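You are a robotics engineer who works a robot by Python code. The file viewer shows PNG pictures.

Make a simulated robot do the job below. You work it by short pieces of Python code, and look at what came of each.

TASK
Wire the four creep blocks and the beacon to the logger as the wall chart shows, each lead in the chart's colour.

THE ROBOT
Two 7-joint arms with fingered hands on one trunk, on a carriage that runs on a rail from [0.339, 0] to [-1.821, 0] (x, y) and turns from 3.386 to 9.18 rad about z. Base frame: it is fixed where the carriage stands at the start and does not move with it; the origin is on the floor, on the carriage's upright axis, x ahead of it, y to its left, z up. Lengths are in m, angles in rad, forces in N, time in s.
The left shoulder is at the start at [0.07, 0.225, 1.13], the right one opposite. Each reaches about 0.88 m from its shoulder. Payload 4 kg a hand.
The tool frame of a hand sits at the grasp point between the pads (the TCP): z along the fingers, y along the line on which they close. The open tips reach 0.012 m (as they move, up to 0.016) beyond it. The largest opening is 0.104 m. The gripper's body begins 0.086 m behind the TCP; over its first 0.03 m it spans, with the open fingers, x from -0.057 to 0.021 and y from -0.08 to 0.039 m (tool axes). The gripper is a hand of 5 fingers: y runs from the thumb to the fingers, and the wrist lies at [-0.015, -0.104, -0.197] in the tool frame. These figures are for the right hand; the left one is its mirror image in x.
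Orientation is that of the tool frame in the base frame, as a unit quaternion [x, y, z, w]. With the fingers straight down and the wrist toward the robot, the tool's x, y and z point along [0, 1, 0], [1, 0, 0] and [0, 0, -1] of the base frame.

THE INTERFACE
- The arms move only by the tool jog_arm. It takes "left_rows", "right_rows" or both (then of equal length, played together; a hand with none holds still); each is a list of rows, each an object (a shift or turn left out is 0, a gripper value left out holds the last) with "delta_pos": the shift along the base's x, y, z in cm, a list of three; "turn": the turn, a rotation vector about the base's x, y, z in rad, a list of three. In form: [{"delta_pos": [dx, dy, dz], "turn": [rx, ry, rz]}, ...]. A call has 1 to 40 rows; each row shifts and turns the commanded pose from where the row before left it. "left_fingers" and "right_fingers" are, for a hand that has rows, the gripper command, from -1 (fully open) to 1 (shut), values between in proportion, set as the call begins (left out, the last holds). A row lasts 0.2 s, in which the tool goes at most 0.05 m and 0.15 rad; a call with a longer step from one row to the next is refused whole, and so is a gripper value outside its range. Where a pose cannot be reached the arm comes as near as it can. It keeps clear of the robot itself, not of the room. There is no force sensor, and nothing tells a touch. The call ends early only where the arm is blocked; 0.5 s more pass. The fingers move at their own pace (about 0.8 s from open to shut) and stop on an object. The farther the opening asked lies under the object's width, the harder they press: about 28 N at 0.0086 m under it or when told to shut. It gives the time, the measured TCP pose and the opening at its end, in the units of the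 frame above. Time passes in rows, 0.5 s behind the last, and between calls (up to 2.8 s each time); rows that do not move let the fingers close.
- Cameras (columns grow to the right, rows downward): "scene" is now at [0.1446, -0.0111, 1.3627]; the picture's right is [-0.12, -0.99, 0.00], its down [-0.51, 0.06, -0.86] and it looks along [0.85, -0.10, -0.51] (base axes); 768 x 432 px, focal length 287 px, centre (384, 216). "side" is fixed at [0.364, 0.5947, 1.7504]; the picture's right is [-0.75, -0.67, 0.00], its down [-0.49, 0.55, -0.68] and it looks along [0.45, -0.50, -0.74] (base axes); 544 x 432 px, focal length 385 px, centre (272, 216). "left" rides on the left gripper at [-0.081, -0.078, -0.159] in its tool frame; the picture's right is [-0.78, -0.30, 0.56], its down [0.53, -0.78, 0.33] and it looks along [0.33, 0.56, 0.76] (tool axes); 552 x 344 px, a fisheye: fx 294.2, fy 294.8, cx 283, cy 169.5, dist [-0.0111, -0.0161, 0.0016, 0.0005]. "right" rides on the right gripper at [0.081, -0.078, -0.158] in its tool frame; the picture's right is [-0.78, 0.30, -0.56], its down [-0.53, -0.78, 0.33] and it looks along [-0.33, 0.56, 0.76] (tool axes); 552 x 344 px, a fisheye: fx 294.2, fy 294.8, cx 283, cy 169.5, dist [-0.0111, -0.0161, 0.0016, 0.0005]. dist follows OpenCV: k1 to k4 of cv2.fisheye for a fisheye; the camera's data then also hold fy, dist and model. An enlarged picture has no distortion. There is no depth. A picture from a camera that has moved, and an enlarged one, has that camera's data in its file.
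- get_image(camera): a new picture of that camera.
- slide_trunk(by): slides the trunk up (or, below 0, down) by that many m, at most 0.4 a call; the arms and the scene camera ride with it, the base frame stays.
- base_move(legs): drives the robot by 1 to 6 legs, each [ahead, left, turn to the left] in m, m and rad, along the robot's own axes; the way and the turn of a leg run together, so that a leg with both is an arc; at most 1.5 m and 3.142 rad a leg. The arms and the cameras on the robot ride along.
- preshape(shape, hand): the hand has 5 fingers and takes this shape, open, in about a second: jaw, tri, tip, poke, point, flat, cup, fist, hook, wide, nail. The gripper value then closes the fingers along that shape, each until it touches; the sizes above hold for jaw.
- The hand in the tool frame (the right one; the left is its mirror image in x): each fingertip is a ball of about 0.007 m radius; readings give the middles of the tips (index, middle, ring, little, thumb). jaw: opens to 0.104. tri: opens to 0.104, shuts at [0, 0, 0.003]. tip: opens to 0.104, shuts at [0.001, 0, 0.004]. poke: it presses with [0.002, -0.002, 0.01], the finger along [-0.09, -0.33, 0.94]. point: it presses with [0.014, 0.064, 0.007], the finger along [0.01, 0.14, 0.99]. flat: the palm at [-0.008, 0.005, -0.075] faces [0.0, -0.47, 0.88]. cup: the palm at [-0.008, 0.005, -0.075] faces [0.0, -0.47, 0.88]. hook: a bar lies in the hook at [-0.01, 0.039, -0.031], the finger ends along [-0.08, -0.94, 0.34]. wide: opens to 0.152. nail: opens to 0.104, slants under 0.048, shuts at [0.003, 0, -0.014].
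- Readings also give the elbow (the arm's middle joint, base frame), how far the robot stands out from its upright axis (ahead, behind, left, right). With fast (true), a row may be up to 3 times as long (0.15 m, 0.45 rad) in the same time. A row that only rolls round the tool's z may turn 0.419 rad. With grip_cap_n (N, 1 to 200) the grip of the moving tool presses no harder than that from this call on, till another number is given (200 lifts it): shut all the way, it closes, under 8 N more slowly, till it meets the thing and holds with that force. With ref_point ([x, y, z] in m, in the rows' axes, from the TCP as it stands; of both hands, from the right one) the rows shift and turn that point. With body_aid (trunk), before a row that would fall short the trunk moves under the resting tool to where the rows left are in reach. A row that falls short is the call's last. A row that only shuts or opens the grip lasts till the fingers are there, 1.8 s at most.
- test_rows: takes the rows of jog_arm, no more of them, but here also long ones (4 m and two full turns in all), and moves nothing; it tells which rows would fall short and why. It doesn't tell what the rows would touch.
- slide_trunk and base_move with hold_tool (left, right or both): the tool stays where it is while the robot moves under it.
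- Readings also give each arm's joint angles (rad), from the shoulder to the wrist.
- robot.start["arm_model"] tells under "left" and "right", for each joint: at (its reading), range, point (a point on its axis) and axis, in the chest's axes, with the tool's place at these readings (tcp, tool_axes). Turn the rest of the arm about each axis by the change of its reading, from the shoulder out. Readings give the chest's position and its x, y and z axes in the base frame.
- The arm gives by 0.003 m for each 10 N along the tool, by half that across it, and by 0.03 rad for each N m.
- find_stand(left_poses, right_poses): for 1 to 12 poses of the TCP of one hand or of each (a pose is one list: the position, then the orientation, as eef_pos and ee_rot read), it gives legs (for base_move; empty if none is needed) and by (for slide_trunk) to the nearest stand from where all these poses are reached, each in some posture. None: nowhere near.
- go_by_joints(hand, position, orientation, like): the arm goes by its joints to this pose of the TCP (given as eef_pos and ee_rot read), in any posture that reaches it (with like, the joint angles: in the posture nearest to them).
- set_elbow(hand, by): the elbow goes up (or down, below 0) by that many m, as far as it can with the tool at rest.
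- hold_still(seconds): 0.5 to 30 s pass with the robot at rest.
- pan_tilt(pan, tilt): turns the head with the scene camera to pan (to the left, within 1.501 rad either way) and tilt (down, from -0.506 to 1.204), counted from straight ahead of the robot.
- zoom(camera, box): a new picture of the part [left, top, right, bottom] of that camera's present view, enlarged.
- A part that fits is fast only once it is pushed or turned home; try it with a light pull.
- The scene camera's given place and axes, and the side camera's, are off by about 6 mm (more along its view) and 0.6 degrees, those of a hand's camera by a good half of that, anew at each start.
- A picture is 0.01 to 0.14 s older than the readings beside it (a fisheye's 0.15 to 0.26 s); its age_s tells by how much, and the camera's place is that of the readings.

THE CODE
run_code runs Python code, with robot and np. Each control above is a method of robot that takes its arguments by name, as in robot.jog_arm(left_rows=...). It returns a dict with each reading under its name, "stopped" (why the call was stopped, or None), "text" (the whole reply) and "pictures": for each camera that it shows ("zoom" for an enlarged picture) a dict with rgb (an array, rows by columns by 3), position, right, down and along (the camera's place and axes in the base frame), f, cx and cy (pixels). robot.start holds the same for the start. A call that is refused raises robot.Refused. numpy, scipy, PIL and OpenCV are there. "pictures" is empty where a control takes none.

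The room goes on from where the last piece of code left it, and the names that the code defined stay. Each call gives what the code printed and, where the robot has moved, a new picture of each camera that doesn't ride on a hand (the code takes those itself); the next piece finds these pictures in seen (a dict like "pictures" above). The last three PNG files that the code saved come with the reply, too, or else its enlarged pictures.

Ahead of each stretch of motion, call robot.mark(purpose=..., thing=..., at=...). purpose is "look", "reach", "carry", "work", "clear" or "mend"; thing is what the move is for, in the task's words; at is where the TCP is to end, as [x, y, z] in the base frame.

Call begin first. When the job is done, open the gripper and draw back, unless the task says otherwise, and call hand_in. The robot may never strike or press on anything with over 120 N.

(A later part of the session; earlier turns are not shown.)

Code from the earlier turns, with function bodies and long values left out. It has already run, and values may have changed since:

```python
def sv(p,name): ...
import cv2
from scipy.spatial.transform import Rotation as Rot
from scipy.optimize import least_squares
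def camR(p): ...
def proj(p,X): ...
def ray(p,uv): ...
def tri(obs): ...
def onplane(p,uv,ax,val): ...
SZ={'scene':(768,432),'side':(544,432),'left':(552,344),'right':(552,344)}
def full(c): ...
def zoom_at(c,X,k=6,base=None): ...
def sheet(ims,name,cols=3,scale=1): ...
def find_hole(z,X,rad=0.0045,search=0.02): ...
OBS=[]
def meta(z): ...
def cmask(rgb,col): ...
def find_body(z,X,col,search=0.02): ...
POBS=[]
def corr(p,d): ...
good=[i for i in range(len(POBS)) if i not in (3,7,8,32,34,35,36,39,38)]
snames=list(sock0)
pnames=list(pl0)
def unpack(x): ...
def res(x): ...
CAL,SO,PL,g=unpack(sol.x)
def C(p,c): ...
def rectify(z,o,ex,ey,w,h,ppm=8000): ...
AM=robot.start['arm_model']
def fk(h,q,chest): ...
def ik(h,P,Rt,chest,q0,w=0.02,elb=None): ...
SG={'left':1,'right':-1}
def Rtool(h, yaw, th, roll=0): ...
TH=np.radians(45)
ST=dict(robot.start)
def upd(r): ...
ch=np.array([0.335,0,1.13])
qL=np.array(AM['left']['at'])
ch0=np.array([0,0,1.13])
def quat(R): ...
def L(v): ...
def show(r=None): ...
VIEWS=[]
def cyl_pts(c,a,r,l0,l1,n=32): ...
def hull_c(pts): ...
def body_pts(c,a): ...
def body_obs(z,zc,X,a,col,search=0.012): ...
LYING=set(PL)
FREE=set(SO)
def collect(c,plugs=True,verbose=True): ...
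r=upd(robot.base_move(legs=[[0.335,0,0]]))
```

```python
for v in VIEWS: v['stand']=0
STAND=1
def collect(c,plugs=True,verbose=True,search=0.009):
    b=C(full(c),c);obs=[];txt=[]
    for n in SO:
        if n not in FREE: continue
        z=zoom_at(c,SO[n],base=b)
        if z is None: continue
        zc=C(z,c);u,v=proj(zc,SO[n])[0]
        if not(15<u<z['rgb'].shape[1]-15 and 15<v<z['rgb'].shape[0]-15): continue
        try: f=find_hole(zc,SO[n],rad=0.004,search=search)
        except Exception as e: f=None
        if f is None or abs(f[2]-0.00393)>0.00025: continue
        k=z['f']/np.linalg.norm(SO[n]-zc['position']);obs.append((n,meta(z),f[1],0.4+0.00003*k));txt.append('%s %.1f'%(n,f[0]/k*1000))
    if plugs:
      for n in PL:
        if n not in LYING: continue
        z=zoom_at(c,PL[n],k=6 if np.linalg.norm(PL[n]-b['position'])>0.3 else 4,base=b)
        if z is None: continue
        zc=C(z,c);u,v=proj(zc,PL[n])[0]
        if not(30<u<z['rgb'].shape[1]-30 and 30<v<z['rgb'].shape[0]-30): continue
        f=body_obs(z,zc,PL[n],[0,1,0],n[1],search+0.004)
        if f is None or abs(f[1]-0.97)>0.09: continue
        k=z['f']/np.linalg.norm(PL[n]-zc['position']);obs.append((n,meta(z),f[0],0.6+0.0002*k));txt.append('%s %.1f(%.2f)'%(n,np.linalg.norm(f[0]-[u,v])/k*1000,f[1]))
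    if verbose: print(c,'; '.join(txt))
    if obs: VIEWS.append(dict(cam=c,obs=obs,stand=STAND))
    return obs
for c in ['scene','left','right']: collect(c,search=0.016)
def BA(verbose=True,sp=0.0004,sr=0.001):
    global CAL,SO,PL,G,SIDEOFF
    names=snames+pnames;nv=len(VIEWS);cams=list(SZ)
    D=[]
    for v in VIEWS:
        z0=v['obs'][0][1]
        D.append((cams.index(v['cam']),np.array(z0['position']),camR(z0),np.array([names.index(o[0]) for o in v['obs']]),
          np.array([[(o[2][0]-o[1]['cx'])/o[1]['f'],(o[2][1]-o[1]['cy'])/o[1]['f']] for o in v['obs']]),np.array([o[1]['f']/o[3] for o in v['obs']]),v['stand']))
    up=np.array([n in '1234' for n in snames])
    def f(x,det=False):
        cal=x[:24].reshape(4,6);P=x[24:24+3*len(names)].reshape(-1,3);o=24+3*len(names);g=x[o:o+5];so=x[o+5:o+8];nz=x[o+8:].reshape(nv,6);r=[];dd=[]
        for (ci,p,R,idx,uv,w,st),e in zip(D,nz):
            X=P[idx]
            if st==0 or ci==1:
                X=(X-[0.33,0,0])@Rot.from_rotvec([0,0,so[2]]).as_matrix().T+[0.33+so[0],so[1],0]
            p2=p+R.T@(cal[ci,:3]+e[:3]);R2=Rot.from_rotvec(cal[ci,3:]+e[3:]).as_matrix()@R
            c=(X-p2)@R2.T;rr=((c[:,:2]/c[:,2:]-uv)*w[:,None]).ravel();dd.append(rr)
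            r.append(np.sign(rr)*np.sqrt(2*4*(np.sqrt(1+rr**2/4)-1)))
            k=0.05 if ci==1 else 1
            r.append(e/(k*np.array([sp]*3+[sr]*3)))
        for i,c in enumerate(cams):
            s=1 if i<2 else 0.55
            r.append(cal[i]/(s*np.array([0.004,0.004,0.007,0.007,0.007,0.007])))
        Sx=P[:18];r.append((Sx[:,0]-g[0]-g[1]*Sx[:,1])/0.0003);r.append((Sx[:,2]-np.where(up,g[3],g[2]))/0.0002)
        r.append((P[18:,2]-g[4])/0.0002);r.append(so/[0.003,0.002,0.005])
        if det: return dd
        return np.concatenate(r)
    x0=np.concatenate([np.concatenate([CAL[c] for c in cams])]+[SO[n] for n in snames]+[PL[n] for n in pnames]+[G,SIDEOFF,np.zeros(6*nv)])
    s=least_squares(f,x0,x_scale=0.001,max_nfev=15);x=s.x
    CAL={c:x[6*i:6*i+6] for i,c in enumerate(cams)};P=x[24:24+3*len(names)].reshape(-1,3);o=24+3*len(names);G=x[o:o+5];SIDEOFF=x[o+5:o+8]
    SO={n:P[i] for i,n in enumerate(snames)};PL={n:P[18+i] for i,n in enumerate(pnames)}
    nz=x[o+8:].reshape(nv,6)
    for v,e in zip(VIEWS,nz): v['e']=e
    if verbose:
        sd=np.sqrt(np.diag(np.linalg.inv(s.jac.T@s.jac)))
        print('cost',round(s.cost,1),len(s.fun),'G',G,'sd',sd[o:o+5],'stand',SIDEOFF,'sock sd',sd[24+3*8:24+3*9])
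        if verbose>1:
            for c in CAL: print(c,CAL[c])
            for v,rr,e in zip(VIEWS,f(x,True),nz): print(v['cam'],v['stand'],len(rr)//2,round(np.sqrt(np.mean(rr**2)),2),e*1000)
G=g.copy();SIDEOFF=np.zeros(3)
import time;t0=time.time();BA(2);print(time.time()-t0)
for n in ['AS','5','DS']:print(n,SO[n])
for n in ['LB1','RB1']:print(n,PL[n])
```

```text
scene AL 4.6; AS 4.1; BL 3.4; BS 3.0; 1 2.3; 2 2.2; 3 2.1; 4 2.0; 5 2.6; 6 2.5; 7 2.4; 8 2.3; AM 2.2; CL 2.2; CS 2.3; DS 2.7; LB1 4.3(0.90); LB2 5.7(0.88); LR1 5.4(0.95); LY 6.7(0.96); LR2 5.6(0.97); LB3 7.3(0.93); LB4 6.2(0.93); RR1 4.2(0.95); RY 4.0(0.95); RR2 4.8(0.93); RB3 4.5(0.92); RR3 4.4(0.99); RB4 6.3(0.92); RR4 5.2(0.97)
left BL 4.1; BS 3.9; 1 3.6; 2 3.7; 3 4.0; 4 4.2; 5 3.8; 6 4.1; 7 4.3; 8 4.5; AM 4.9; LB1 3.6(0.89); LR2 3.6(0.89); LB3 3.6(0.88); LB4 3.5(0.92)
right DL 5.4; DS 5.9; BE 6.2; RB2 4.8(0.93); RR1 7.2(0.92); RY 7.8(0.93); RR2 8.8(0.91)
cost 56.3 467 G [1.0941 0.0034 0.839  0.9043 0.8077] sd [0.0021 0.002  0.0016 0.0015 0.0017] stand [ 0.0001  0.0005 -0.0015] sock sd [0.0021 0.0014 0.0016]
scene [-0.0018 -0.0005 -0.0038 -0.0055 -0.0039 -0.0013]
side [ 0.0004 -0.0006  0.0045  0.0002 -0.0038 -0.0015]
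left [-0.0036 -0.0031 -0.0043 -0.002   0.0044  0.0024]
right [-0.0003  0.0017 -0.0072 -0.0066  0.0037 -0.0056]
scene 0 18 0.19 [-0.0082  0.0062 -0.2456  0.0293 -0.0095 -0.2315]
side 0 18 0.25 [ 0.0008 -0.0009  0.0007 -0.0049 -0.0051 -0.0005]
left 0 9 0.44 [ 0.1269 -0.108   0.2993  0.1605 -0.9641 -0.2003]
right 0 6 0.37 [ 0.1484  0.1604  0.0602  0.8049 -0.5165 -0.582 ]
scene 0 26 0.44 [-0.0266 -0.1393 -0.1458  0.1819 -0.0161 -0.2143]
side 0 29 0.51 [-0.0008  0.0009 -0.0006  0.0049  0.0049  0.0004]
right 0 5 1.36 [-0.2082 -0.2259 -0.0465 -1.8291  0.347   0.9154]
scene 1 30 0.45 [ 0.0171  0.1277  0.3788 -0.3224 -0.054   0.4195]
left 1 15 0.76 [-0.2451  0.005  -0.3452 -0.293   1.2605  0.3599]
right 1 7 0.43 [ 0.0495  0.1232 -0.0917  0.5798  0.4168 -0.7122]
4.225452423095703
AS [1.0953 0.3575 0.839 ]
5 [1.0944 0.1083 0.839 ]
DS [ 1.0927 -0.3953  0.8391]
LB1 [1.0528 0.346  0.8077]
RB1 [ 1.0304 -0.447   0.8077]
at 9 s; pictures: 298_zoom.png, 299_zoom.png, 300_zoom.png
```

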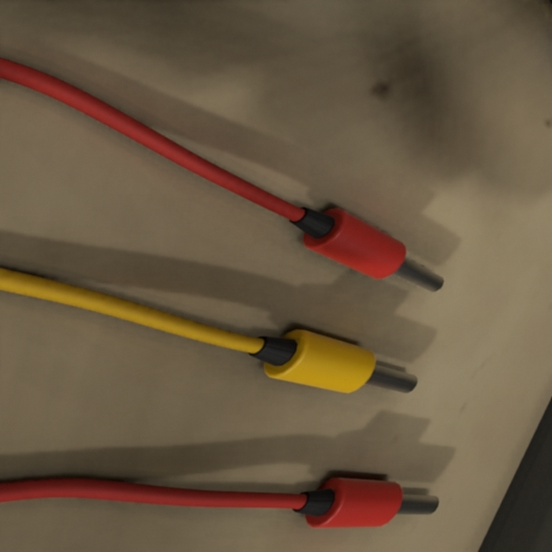

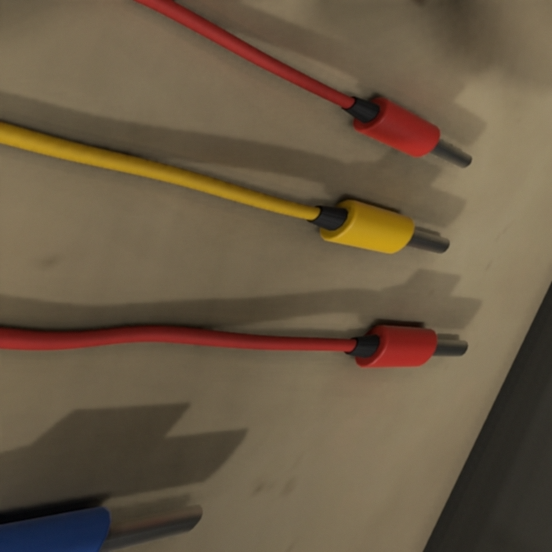

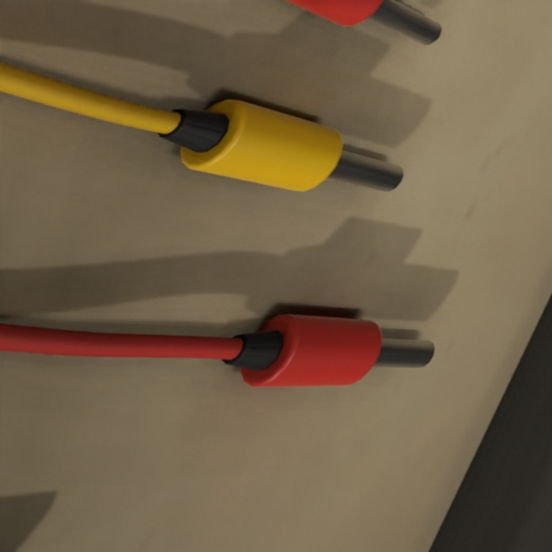

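```python
from scipy.spatial.transform import Slerp
from scipy.interpolate import PchipInterpolator
def pose(h): return np.array(ST[h+'_eef_pos']),Rot.from_quat(ST[h+'_ee_rot']).as_matrix()
def gv(gap): return float(np.clip(1-2*gap/0.104,-1,1))
def path(h,wps,start=None):
    # smooth curve through the waypoints; returns a function of s in 0..1 and its cost in rows
    P0,R0=start if start is not None else pose(h);Ps=[P0]+[np.array(w[0],float) for w in wps];Rs=[R0]+[w[1] for w in wps]
    d=[max(np.linalg.norm(Ps[i+1]-Ps[i])/0.045,Rot.from_matrix(Rs[i+1]@Rs[i].T).magnitude()/0.135,1e-3)+(wps[i][2] if len(wps[i])>2 else 0) for i in range(len(wps))]
    t=np.concatenate([[0],np.cumsum(d)]);T=t[-1]
    fp=PchipInterpolator(t/T,np.array(Ps));sl=Slerp(t/T,Rot.from_matrix(np.array(Rs)))
    return fp,sl,T
def mkrows(fp,sl,n):
    u=np.linspace(0,1,n+1);k=min(0.5,2.0/n)
    s=np.where(u<k,u*u/(2*k),np.where(u>1-k,1-k-(1-u)**2/(2*k),u-k/2))/(1-k);s=np.clip(s,0,1)
    P=fp(s);R=sl(s)
    return [dict(delta_pos=L((P[i+1]-P[i])*100),turn=L((R[i+1]*R[i].inv()).as_rotvec())) for i in range(n)]
def okrows(rows): return all(np.linalg.norm(r['delta_pos'])<4.9 and np.linalg.norm(r['turn'])<0.147 for r in rows)
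def plan(W,n=None):
    ps={h:path(h,w) for h,w in W.items()}
    n=max(n or 1,int(np.ceil(max(p[2] for p in ps.values()))))
    while True:
        rows={h+'_rows':mkrows(p[0],p[1],n) for h,p in ps.items()}
        if all(okrows(r) for r in rows.values()): return rows
        n+=1
def test(W,n=None):
    r=robot.test_rows(**plan(W,n));print(r['text'])
def go(W,n=None,gap=None,**kw):
    rows=plan(W,n)
    if gap is not None:
        for h in W:
            gg=gap[h] if isinstance(gap,dict) else gap
            if gg is not None: rows[h+'_fingers']=gv(gg)
    r=upd(robot.jog_arm(**rows,**kw))
    for h in W:
        P,R=pose(h);print(h,'err mm',(P-W[h][-1][0])*1000,'mrad',np.round(Rot.from_matrix(R@W[h][-1][1].T).as_rotvec()*1000,1),'gap',ST[h+'_finger_gap'],'elb',ST[h+'_elbow'])
    print('t',ST['t'],'out',ST['stands out'],'chest',ST['chest position'])
    return r
TH=np.radians(46);BALL=np.array([0,0,0.0035])
def pickpose(h,n,s=-0.005,dz=0,yaw=0,roll=0,dx=0):
    y=SG[h]*np.pi/2+yaw;R=Rtool(h,y,TH,roll);a=np.array([np.cos(y),np.sin(y),0])
    return PL[n]+a*s+[dx,0,dz]-R@BALL,R
W={'left':[pickpose('left','LB1',dz=0.05,dx=-0.012)],'right':[pickpose('right','RB1',dz=0.05)]}
test(W)
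robot.mark(purpose='reach',thing='plugs of the first blue lead',at=L(W['left'][-1][0]))
r=go(W,gap=0.021);print(r['text'])
for c in ['left','right']: collect(c)
sheet([full('left')['rgb'],full('right')['rgb']],'a.png',2,1.4)
```

```text
every row is in reach
left fingertips at the last pose, as now bent (base frame): [[1.099, 0.34, 0.86], [1.037, 0.311, 0.9], [1.034, 0.317, 0.917], [1.033, 0.32, 0.929], [0.981, 0.34, 0.86]]
right fingertips at the last pose, as now bent (base frame): [[1.088, -0.441, 0.858], [1.026, -0.412, 0.898], [1.022, -0.417, 0.915], [1.022, -0.42, 0.928], [0.97, -0.441, 0.858]]
left err mm [-0.1496  1.2868  1.4481] mrad [ 2.3  1.7 -3.9] gap 0.0205 elb [0.6756, 0.3964, 1.0289]
right err mm [-0.4021 -1.5559 -0.729 ] mrad [4.  3.2 0.2] gap 0.0202 elb [0.6383, -0.4452, 1.0194]
t 11.6 out [0.751, 2.373, 0.476, 0.518] chest [0.3313, -0.0008, 1.1294]
t: 11.6
left_eef_pos: [1.0407, 0.3398, 0.8616]
left_ee_rot: [0.652, 0.649, 0.277, -0.277]
left_finger_gap: 0.0205
left_shape: tip
left_fingertips: [[0.0004, 0.0168, 0.004], [0.0084, -0.0041, -0.0469], [0.0252, -0.0065, -0.0548], [0.0355, -0.0083, -0.0619], [-0.0002, -0.0195, 0.0031]]
left_joint angles: [1.194, 0.599, -1.306, 1.318, 0.276, -1.452, 0.487]
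left_elbow: [0.6756, 0.3964, 1.0289]
right_eef_pos: [1.03, -0.441, 0.8594]
right_ee_rot: [0.651, 0.652, -0.276, 0.274]
right_finger_gap: 0.0202
right_shape: tip
right_fingertips: [[0.0001, 0.0169, 0.0042], [-0.0098, -0.003, -0.0469], [-0.0246, -0.0068, -0.0549], [-0.0355, -0.0079, -0.0625], [-0.0001, -0.0175, 0.0025]]
right_joint angles: [1.108, 0.747, -1.169, 1.321, 0.271, -1.309, 0.361]
right_elbow: [0.6383, -0.4452, 1.0194]
left joints allow a turn about the tool's z of: [1.571, -1.396]
right joints allow a turn about the tool's z of: [1.571, -1.396]
trunk travel left (down, up): [-0.625, 0.315]
robot x, y, heading: [0.3341, 0.0014, -0.013]
stands out: [0.751, 2.373, 0.476, 0.518]
chest position: [0.3313, -0.0008, 1.1294]
chest axes: [[1.0, -0.008, 0.0001], [0.008, 1.0, -0.0001], [-0.0001, 0.0001, 1.0]]
head pan, tilt: [-0.117, 0.534]
left AS 0.9; BL 0.9
right DL 0.7; DS 0.5; RB2 0.4(0.89)
at 12 s; pictures: scene, side, a.png
```

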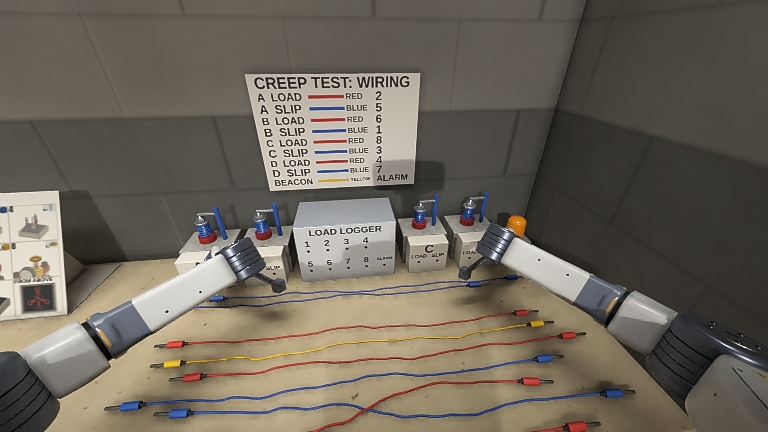

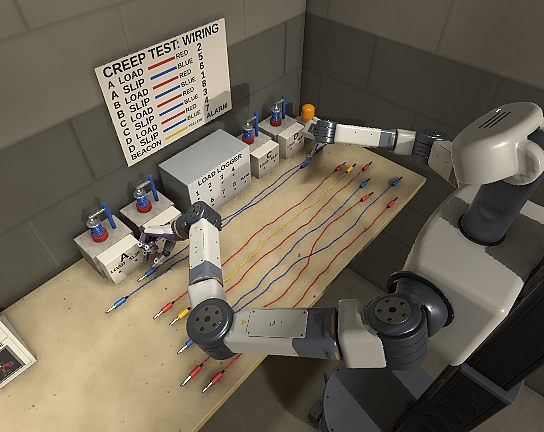

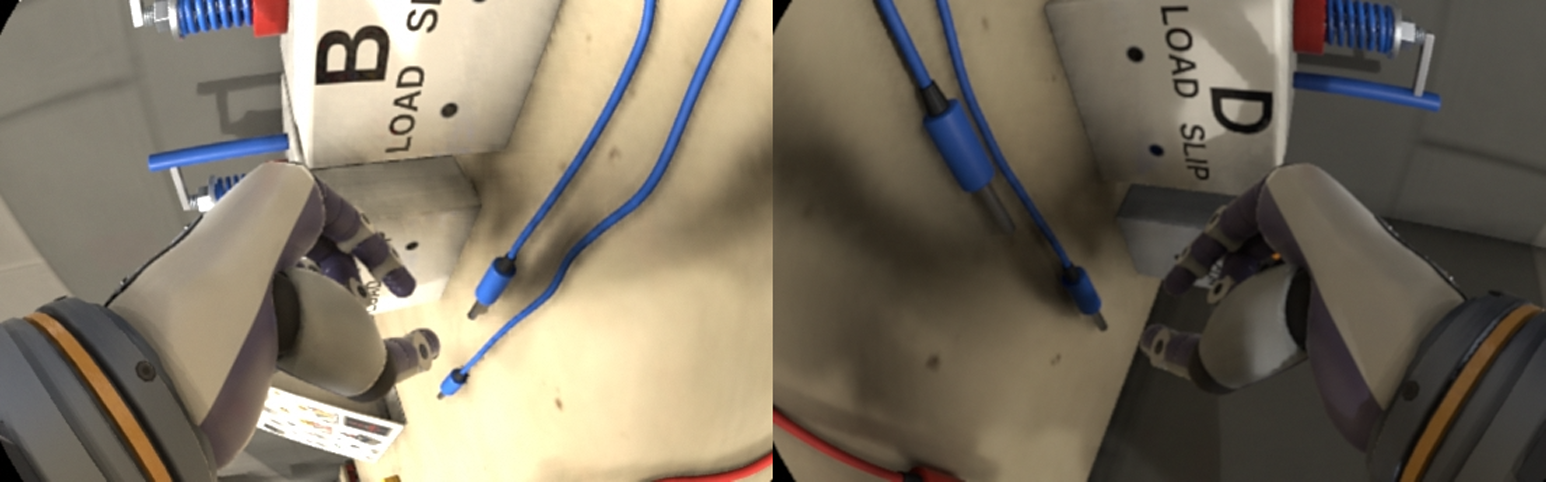

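```python
BA(1)
def CS(p,c):
    q=C(p,c)
    if c=='side':
        Rz=Rot.from_rotvec([0,0,SIDEOFF[2]]).as_matrix()
        q['position']=Rz.T@(q['position']-[0.33+SIDEOFF[0],SIDEOFF[1],0])+[0.33,0,0]
        for k in('right','down','along'): q[k]=Rz.T@q[k]
    return q
def Z(c,X,k=6):
    b=CS(full(c),c);z=zoom_at(c,X,k,b)
    return None if z is None else CS(z,c)
def circ(im,z,X,r,col=(0,255,0)):
    u,v=proj(z,X)[0]-0.5;d=(camR(z)@(np.array(X)-z['position']));n=np.array(X)-z['position'];n/=np.linalg.norm(n)
    e1=np.cross(n,[0.1,0.2,1]);e1/=np.linalg.norm(e1);e2=np.cross(n,e1);t=np.linspace(0,2*np.pi,40)
    pts=proj(z,np.array(X)+r*(np.outer(np.cos(t),e1)+np.outer(np.sin(t),e2)))-0.5
    cv2.polylines(im,[(pts*16).astype(np.int32)],True,col,1,cv2.LINE_AA,4)
def hullo(im,z,pts,col=(0,255,0)):
    hh=cv2.convexHull((proj(z,pts)-0.5).astype(np.float32))[:,0];cv2.polylines(im,[(hh*16).astype(np.int32)],True,col,1,cv2.LINE_AA,4)
def pin_pts(c,a): return np.concatenate([cyl_pts(c,a,0.0032,0.015,0.0425),cyl_pts(c,a,0.0015,0.044,0.0445)])
def drawplug(im,z,c,a,col=(0,255,0)):
    a=np.array(a,float);hullo(im,z,body_pts(c,a),col);hullo(im,z,pin_pts(c,a),col)
def gam(im,t=120):
    m=np.median(im);gm=np.clip(np.log(t/255)/np.log(max(m,5)/255),0.45,1);return (255*(im/255.)**gm).astype(np.uint8)
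ims=[]
for h,n in [('left','LB1'),('right','RB1')]:
    P,R=pose(h)
    for c,k in [(h,3),('side',6)]:
        z=Z(c,P+[0,0,-0.015] if c!='side' else P+[0,-SG[h]*0.02,0],k);im=gam(z['rgb'])
        for i in (0,4): circ(im,z,P+R@np.array(ST[h+'_fingertips'][i]),0.007)
        drawplug(im,z,PL[n],[0,SG[h],0]);ims.append(im)
sheet(ims,'a.png',2,1.3)
print(PL['LB1'],PL['RB1'],CAL)
```

```text
cost 61.5 489 G [1.0925 0.003  0.8392 0.9042 0.808 ] sd [0.0018 0.0018 0.0009 0.0008 0.001 ] stand [-0.0009  0.0005 -0.0015] sock sd [0.0018 0.0008 0.0009]
[1.0513 0.3448 0.808 ] [ 1.0293 -0.4452  0.808 ] {'scene': array([-0.0026,  0.0001, -0.002 , -0.0049, -0.0043, -0.0009]), 'side': array([ 0.0008,  0.0007,  0.0087, -0.0001, -0.0044, -0.0012]), 'left': array([-0.0033, -0.0029, -0.003 , -0.0022,  0.0036,  0.0021]), 'right': array([-0.0012,  0.0012, -0.0077, -0.0058,  0.0039, -0.0051])}
at 12 s; pictures: a.png
```

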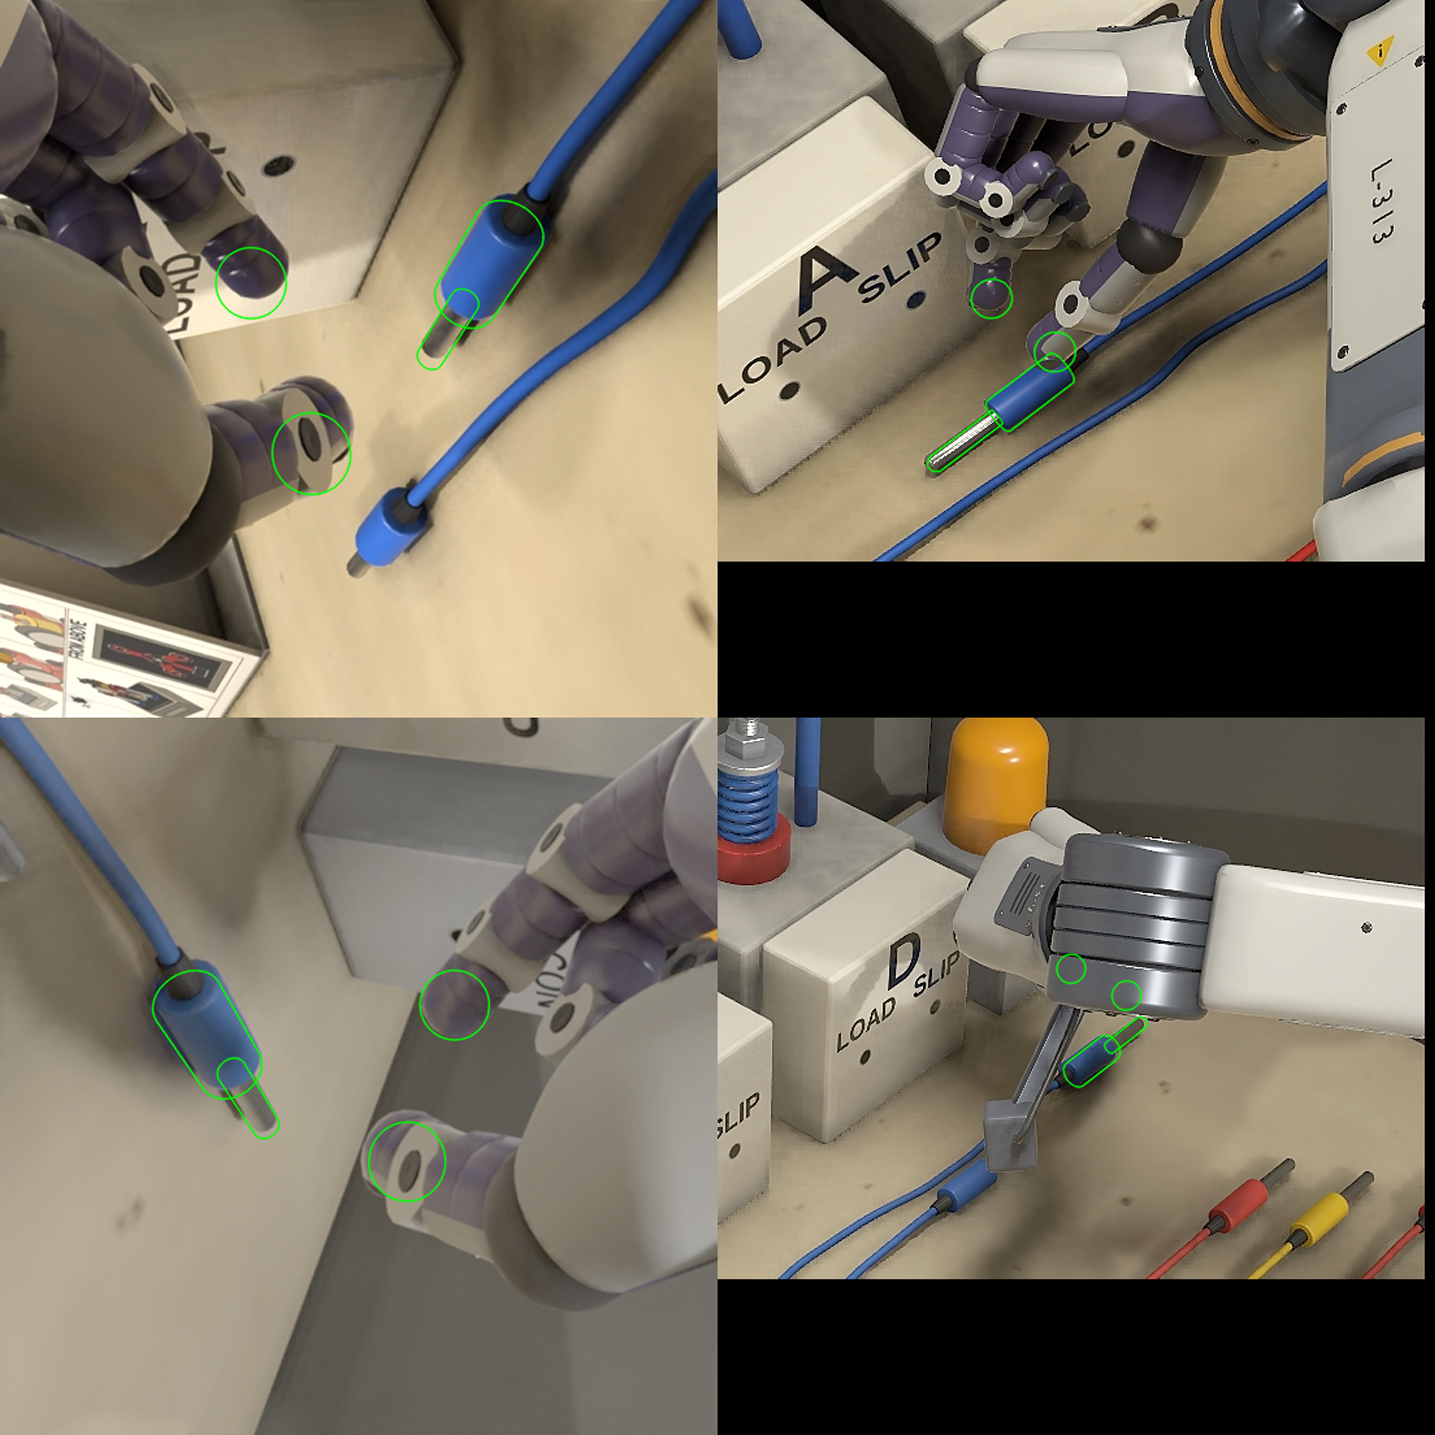

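```python
FT={};ims=[]
nom={0:np.array([0,0.0170,0.004]),4:np.array([0,-0.0176,0.003])}
for h,c in [('left','left'),('right','right'),('left','side')]:
    P,R=pose(h);b=CS(full(c),c);z=zoom_at(c,P,4.5 if c!='side' else 6,b);FT[(h,c)]=(z,P,R);zc=CS(z,c)
    im=gam(z['rgb'],150)
    if c=='side':
        im=cv2.resize(im[116:316,172:372],None,fx=2.76,fy=2.76,interpolation=cv2.INTER_CUBIC)
        for i in (0,4): print(h,c,i,(proj(zc,P+R@nom[i])[0]-[172,116])*2.76,0.007*z['f']/np.linalg.norm(P-zc['position'])*2.76)
    else:
        for i in (0,4): print(h,c,i,proj(zc,P+R@nom[i]),0.007*z['f']/np.linalg.norm(P+R@nom[i]-zc['position']))
    ims.append(im)
sheet(ims,'a.png',3,1)
```

```text
left left 0 [[254.5937 179.362 ]] 42.07564183939875
left left 4 [[320.3335 375.6966]] 45.06766396667804
right right 0 [[291.4302 184.2183]] 41.24932107759745
right right 4 [[230.8327 372.9747]] 44.32091316847496
left side 0 [205.5462 240.8268] 39.2348211337344
left side 4 [331.4721 347.5792] 39.2348211337344
at 12 s; pictures: a.png
```

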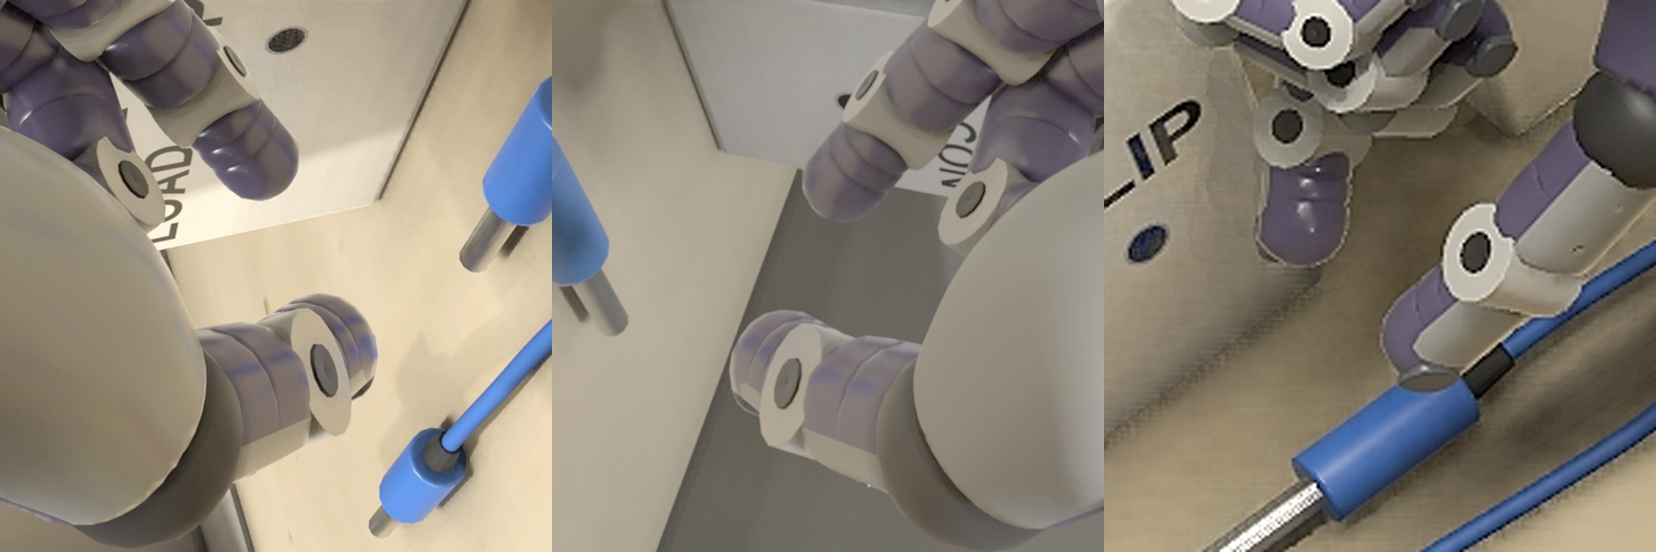

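```python
TOBS=[]
for (h,c),pts in {('left','left'):{0:(257,158),4:(326,345)},('right','right'):{0:(293,181),4:(229,361)},('left','side'):{0:(199/2.76+172,223/2.76+116),4:(324/2.76+172,345/2.76+116)}}.items():
    z,P,R=FT[(h,c)]
    for i,uv in pts.items(): TOBS.append((h,c,meta(z),P,R,i,np.array(uv),(0.0005 if c!='side' else 0.0009)*z['f']/np.linalg.norm(P-z['position'])))
TOFF=np.zeros(6)
def BA(verbose=True,sp=0.0004,sr=0.001):
    global CAL,SO,PL,G,SIDEOFF,TOFF
    names=snames+pnames;nv=len(VIEWS);cams=list(SZ)
    D=[]
    for v in VIEWS:
        z0=v['obs'][0][1]
        D.append((cams.index(v['cam']),np.array(z0['position']),camR(z0),np.array([names.index(o[0]) for o in v['obs']]),
          np.array([[(o[2][0]-o[1]['cx'])/o[1]['f'],(o[2][1]-o[1]['cy'])/o[1]['f']] for o in v['obs']]),np.array([o[1]['f']/o[3] for o in v['obs']]),v['stand']))
    up=np.array([n in '1234' for n in snames]);o=24+3*len(names);ng=o+14
    def st0(X,so): return (X-[0.33,0,0])@Rot.from_rotvec([0,0,so[2]]).as_matrix().T+[0.33+so[0],so[1],0]
    def f(x,det=False):
        cal=x[:24].reshape(4,6);P=x[24:o].reshape(-1,3);g=x[o:o+5];so=x[o+5:o+8];to=x[o+8:ng];nz=x[ng:].reshape(nv,6);r=[];dd=[]
        Rs=Rot.from_rotvec(cal[[d[0] for d in D],3:]+nz[:,3:]).as_matrix();P0=st0(P,so)
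        for (ci,p,R,idx,uv,w,st),e,Rr in zip(D,nz,Rs):
            X=(P0 if (st==0 or ci==1) else P)[idx]
            p2=p+R.T@(cal[ci,:3]+e[:3]);R2=Rr@R
            c=(X-p2)@R2.T;rr=((c[:,:2]/c[:,2:]-uv)*w[:,None]).ravel();dd.append(rr)
            r.append(np.sign(rr)*np.sqrt(2*4*(np.sqrt(1+rr**2/4)-1)))
            k=0.05 if ci==1 else 1
            r.append(e/(k*np.array([sp]*3+[sr]*3)))
        tr=[]
        for h,c,z,Pt,Rt,i,uv,sd in TOBS:
            X=Pt+Rt@(nom[i]+(to[:3] if i==0 else to[3:])*[-SG[h],1,1])
            if c=='side': X=st0(X,so)
            tr.append((proj(corr(z,cal[cams.index(c)]),X)[0]-uv)/sd)
        r+=tr;r.append(to/np.array([0.0005]*3+[0.001]*3))
        for i,c in enumerate(cams):
            s=1 if i<2 else 0.55
            r.append(cal[i]/(s*np.array([0.004,0.004,0.007,0.007,0.007,0.007])))
        Sx=P[:18];r.append((Sx[:,0]-g[0]-g[1]*Sx[:,1])/0.0003);r.append((Sx[:,2]-np.where(up,g[3],g[2]))/0.0002)
        r.append((P[18:,2]-g[4])/0.0002);r.append(so/[0.003,0.002,0.005])
        if det: return dd,tr
        return np.concatenate(r)
    x0=np.concatenate([np.concatenate([CAL[c] for c in cams])]+[SO[n] for n in snames]+[PL[n] for n in pnames]+[G,SIDEOFF,TOFF]+[v.get('e',np.zeros(6)) for v in VIEWS])
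    s=least_squares(f,x0,x_scale=0.001,max_nfev=12);x=s.x
    CAL={c:x[6*i:6*i+6] for i,c in enumerate(cams)};P=x[24:o].reshape(-1,3);G=x[o:o+5];SIDEOFF=x[o+5:o+8];TOFF=x[o+8:ng]
    SO={n:P[i] for i,n in enumerate(snames)};PL={n:P[18+i] for i,n in enumerate(pnames)}
    nz=x[ng:].reshape(nv,6)
    for v,e in zip(VIEWS,nz): v['e']=e
    if verbose:
        sd=np.sqrt(np.diag(np.linalg.inv(s.jac.T@s.jac)))
        print('cost',round(s.cost,1),len(s.fun),'G',G,'sd',sd[o:o+5],'stand',SIDEOFF,'sock sd',sd[24+3*8:24+3*9])
        if verbose>1:
            for c in CAL: print(c,CAL[c])
            dd,tr=f(x,True);print(np.round(tr,1).tolist(),TOFF)
            for v,rr,e in zip(VIEWS,dd,nz): print(v['cam'],v['stand'],len(rr)//2,round(np.sqrt(np.mean(rr**2)),2),np.round(e*1000,1))
BA(2);print(PL['LB1'],PL['RB1'],SO['AS'],SO['5'],SO['8'],SO['AM'])
ims=[]
for c,n in [('side','LB1'),('left','LB1'),('side','LB2'),('right','RB1')]:
    z=Z(c,PL[n],6 if c=='side' else 3)
    if c=='side' and n=='LB2':
        v=PL[n]-z['position'];ex=np.array([0,1.,0]);ey=np.cross(v,ex);ey/=np.linalg.norm(ey);im=rectify(z,PL[n],ex,ey,0.1,0.06,8000)
    else: im=rectify(z,PL[n]*[1,1,0]+[0,0,0.803 if n[0]=='L' else 0.808],[0,1,0],[1,0,0],0.1,0.06,8000)
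    im=gam(im)
    for k in range(-5,6): cv2.line(im,(400+80*k,0),(400+80*k,30),(0,255,0),1)
    for k in range(-6,7): cv2.line(im,(0,240+40*k),(25 if k else 800,240+40*k),(0,255,0),1)
    ims.append(im)
sheet(ims,'a.png',2)
```

```text
cost 68.0 507 G [1.0897 0.0019 0.8398 0.9048 0.8086] sd [0.0008 0.0011 0.0006 0.0006 0.0007] stand [-0.0012  0.0007 -0.0016] sock sd [0.0007 0.0005 0.0006]
scene [-0.003   0.0011 -0.0039 -0.005  -0.0034 -0.0005]
side [ 0.0025  0.0022  0.0074  0.     -0.0039 -0.0004]
left [-0.0034  0.0004 -0.0042 -0.0025  0.004   0.003 ]
right [-0.0014  0.0016 -0.0101 -0.0054  0.0047 -0.0039]
[[-0.5, 0.3], [-0.2, 0.8], [0.1, -0.6], [-0.2, -0.0], [0.4, 1.2], [0.0, -1.2]] [ 0.0001  0.0001 -0.      0.0006  0.0007  0.001 ]
scene 0 18 0.19 [-0.  -0.  -0.2 -0.1 -0.1 -0.3]
side 0 18 0.25 [ 0. -0.  0. -0. -0. -0.]
left 0 9 0.45 [ 0.2 -0.2  0.3 -0.1 -1.2 -0.3]
right 0 6 0.37 [ 0.   0.2  0.2  1.3  0.3 -0.4]
scene 0 26 0.46 [-0.  -0.2 -0.1  0.1 -0.1 -0.3]
side 0 29 0.57 [-0.  0. -0.  0.  0.  0.]
right 0 5 1.45 [-0.  -0.2 -0.2 -2.1 -0.2  0.7]
scene 1 30 0.5 [ 0.   0.2  0.3 -0.1  0.1  0.6]
left 1 15 0.79 [-0.  -0.1 -0.5 -0.2  0.9  0.7]
right 1 7 0.37 [ 0.1  0.1 -0.4  0.5  0.1 -0.6]
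left 1 2 0.33 [-0.1 -0.   0.3 -0.4  0.3 -0.2]
right 1 3 0.31 [-0.1  0.1  0.2  0.1  0.1  0. ]
[1.0483 0.3459 0.8086] [ 1.0274 -0.4436  0.8086] [1.0903 0.3574 0.8398] [1.09   0.1095 0.8398] [ 1.0897 -0.0404  0.8398] [ 1.0896 -0.0903  0.8399]
at 12 s; pictures: a.png
```

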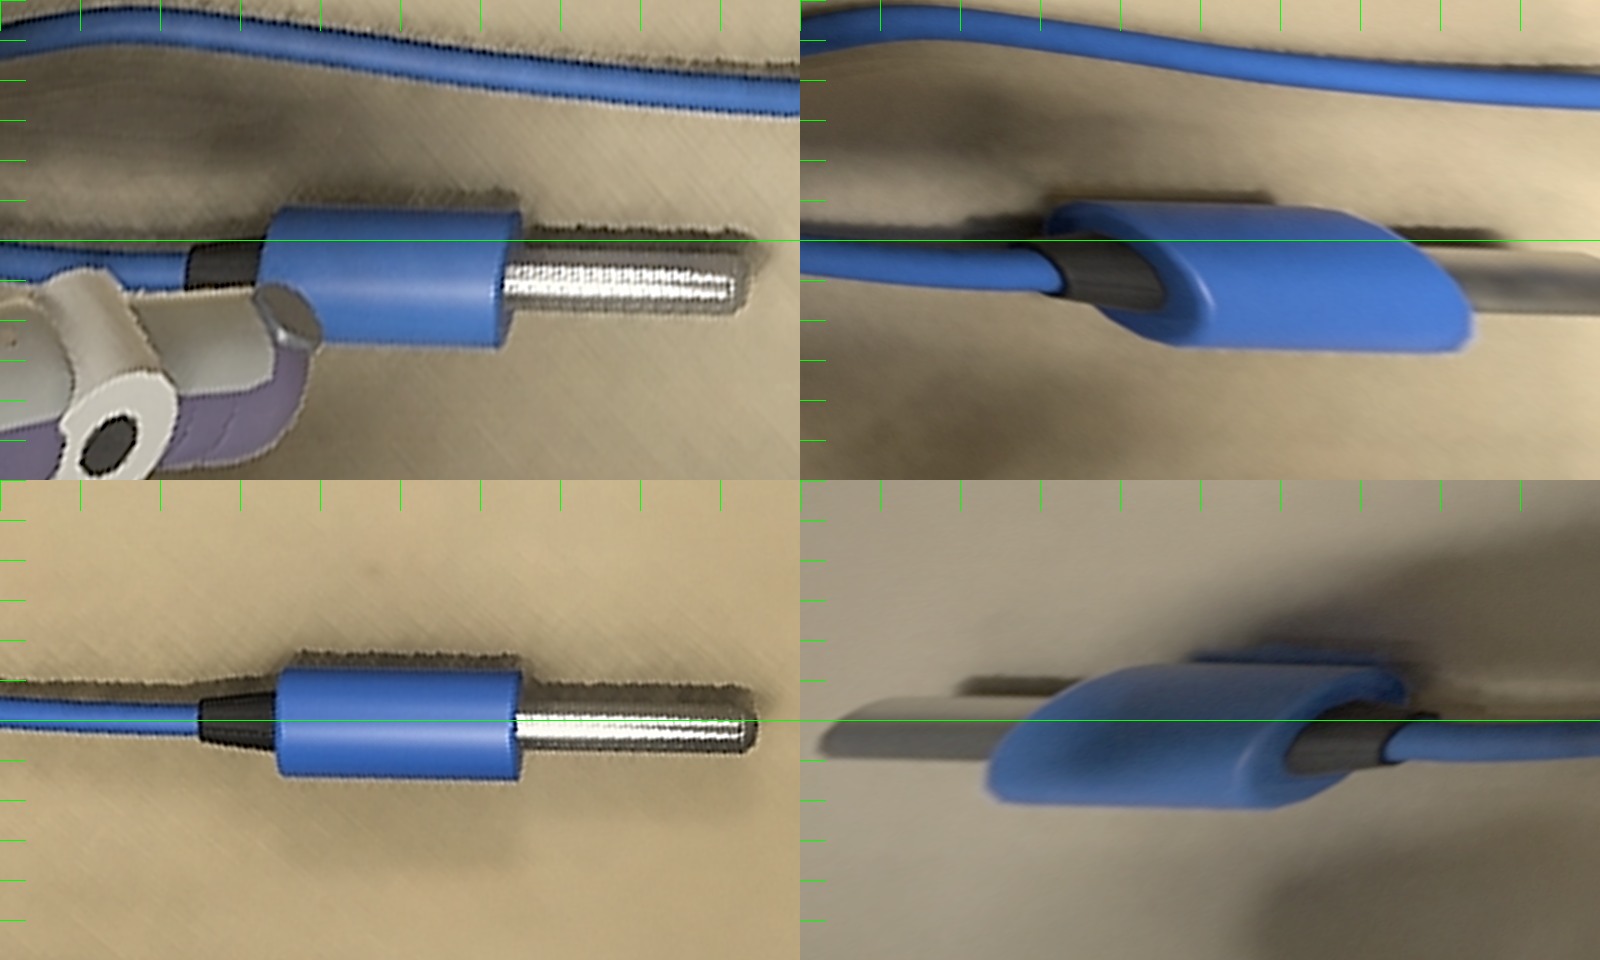

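```python
def body_pts(c,a): return np.concatenate([cyl_pts(c,a,0.0068,-0.0141,0.0141),cyl_pts(c,a,0.006,-0.0149,0.0149)])
VIEWS=VIEWS[:-2]
for c in ['left','right']: collect(c)
BA(1);print(PL['LB1'],PL['RB1'])
W={'left':[pickpose('left','LB1',dz=0.001,dx=-0.001,roll=-0.05)],'right':[pickpose('right','RB1',dz=0.0004)]}
robot.mark(purpose='reach',thing='plugs of the first blue lead',at=L(W['left'][-1][0]))
r=go(W,n=5,gap=0.0195) if False else go(W,n=5)
def handview(k=3.5,side=True):
    ims=[]
    for h in ['left','right']:
        P,R=pose(h);z=Z(h,P,k);ims.append(gam(z['rgb']))
    for h in ['left','right']:
        P,R=pose(h);z=Z('side' if h=='left' else 'scene',P,6);ims.append(gam(z['rgb'])[:,-544:] if h=='left' else gam(z['rgb'])[:,108:660])
    sheet(ims,'a.png',2,1.3)
handview()
```

```text
left AS 0.1; BL 0.1
right DL 0.3; DS 0.2; RB2 0.1(0.91)
cost 67.8 507 G [1.0897 0.002  0.8398 0.9048 0.8086] sd [0.0008 0.0011 0.0006 0.0006 0.0007] stand [-0.0012  0.0007 -0.0016] sock sd [0.0007 0.0005 0.0006]
[1.0483 0.3459 0.8086] [ 1.0273 -0.4436  0.8086]
left err mm [-0.8189 -0.8816  1.2667] mrad [-5.3 -3.8  0.1] gap 0.0208 elb [0.6746, 0.3866, 1.0041]
right err mm [1.0543 1.0517 0.1875] mrad [-3.6 -5.6 -2.2] gap 0.0207 elb [0.6335, -0.4369, 1.0031]
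t 13.1 out [0.756, 2.373, 0.464, 0.509] chest [0.3314, -0.0004, 1.1285]
at 13 s; pictures: scene, side, a.png
```

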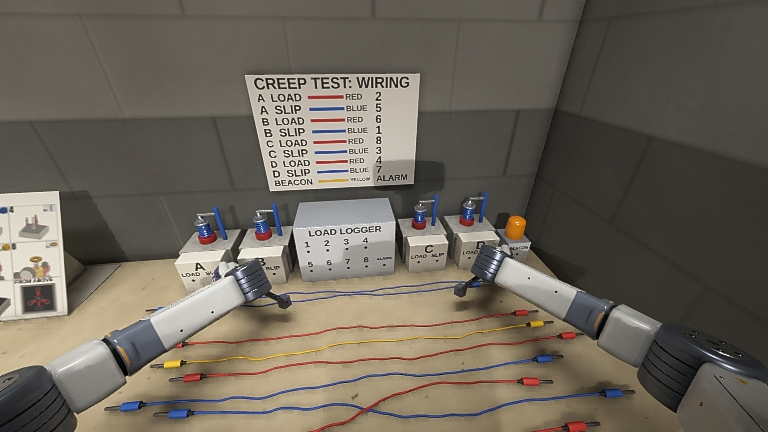

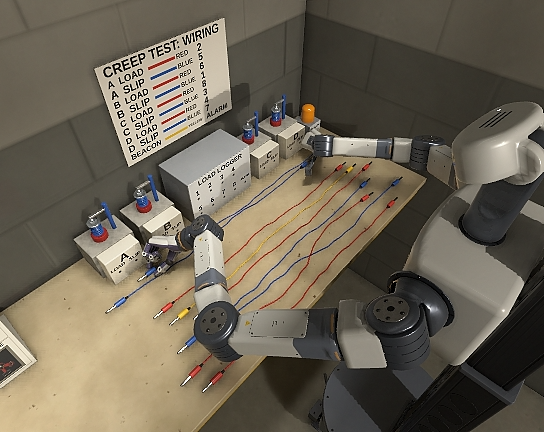

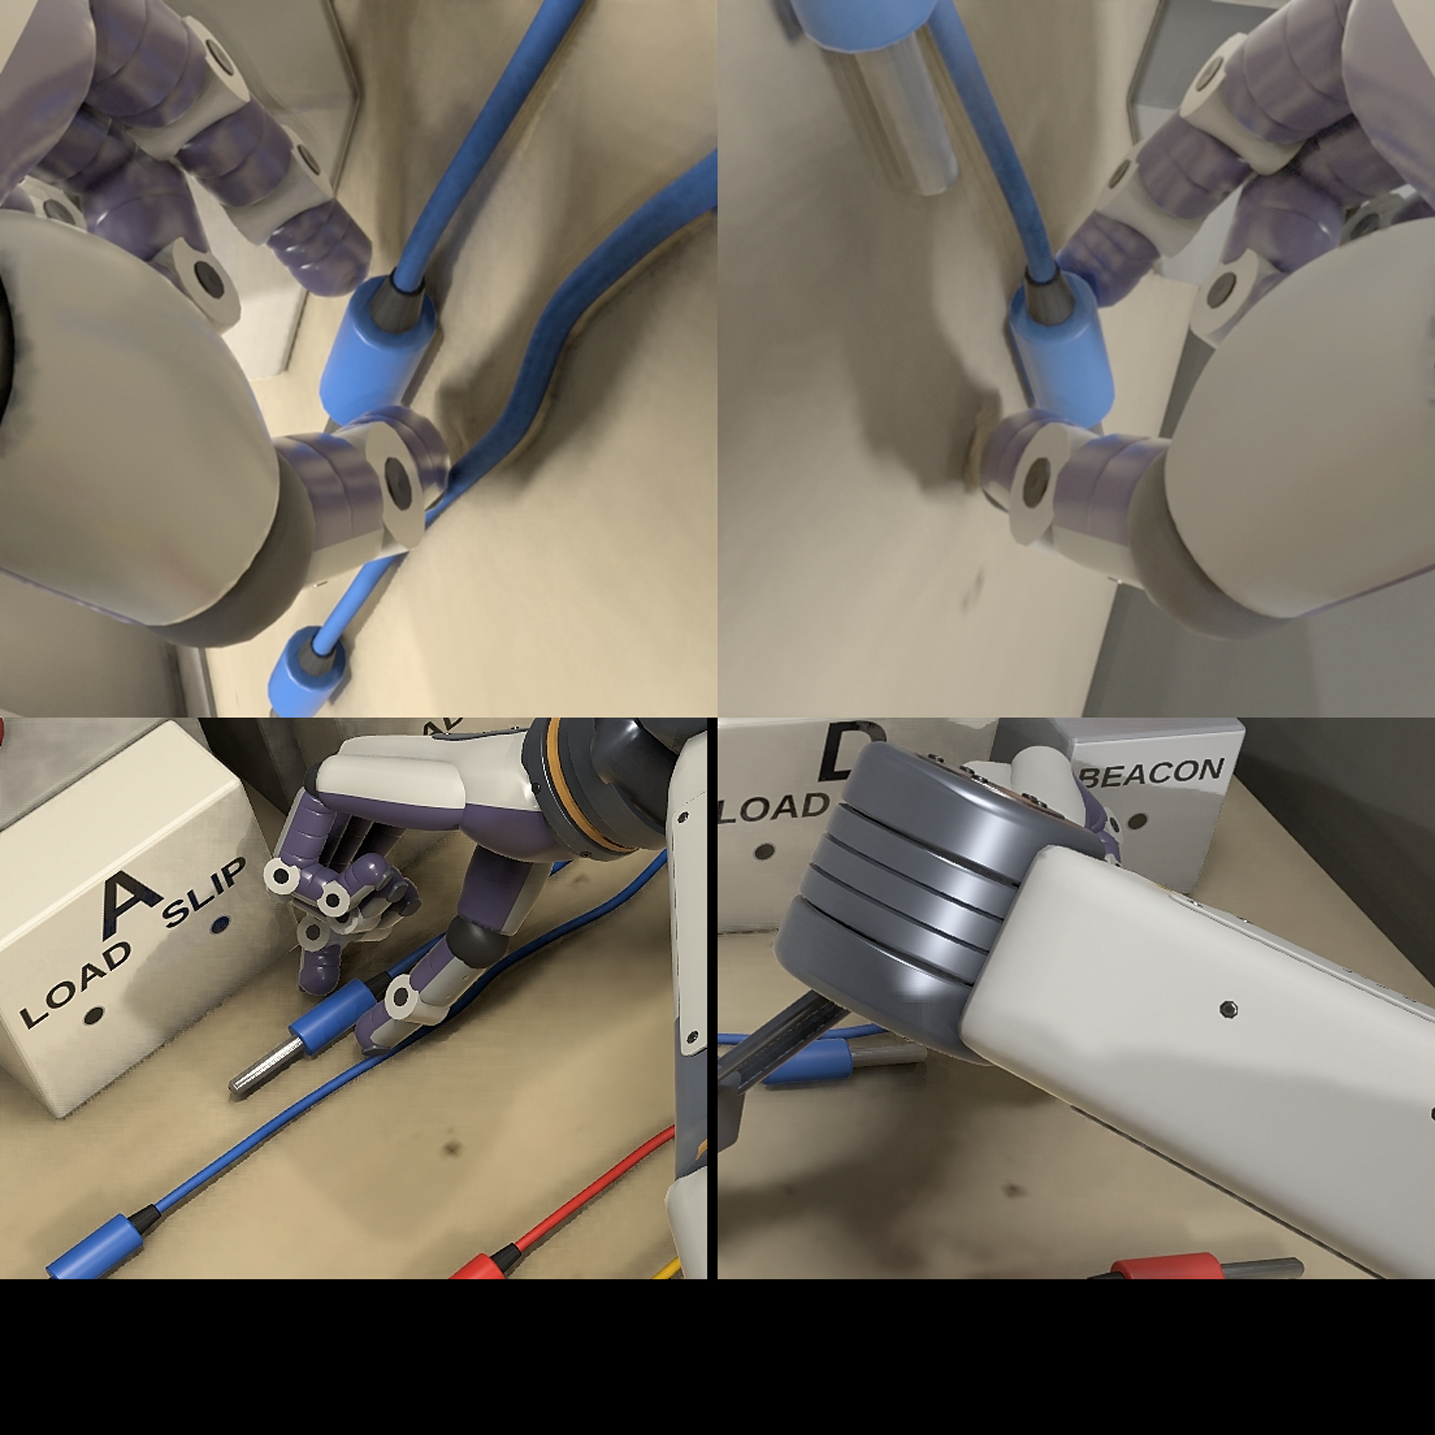

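```python
def rel(h,d=(0,0,0),turn=(0,0,0)):
    P,R=pose(h);return (P+np.array(d),Rot.from_rotvec(turn).as_matrix()@R)
robot.mark(purpose='reach',thing='plugs of the first blue lead',at=L(pose('left')[0]))
r=go({'left':[rel('left',(0.0005,0,-0.0017))],'right':[rel('right',(0,0,-0.0007))]},n=2,gap=0.0,grip_cap_n=20)
print(ST['left_fingertips'],ST['right_fingertips'])
handview()
```

```text
left err mm [ 1.1 -0.4  1.2] mrad [1.8 0.7 1.9] gap 0.0033 elb [0.6769, 0.385, 1.0001]
right err mm [-3.1 -1.8 -0.4] mrad [-3.2  0.6  1.3] gap 0.0126 elb [0.6343, -0.44, 1.0011]
t 14.8 out [0.754, 2.373, 0.464, 0.509] chest [0.3311, -0.0004, 1.1284]
[[-0.0025, 0.0105, 0.0045], [0.0089, -0.0029, -0.0551], [0.0257, -0.0072, -0.0617], [0.0361, -0.0069, -0.0672], [0.0052, -0.0103, 0.0025]] [[0.0008, 0.0119, 0.0029], [-0.0094, -0.0029, -0.0565], [-0.0251, -0.0063, -0.0635], [-0.036, -0.007, -0.0687], [0.0003, -0.0121, 0.0025]]
at 15 s; pictures: scene, side, a.png
```

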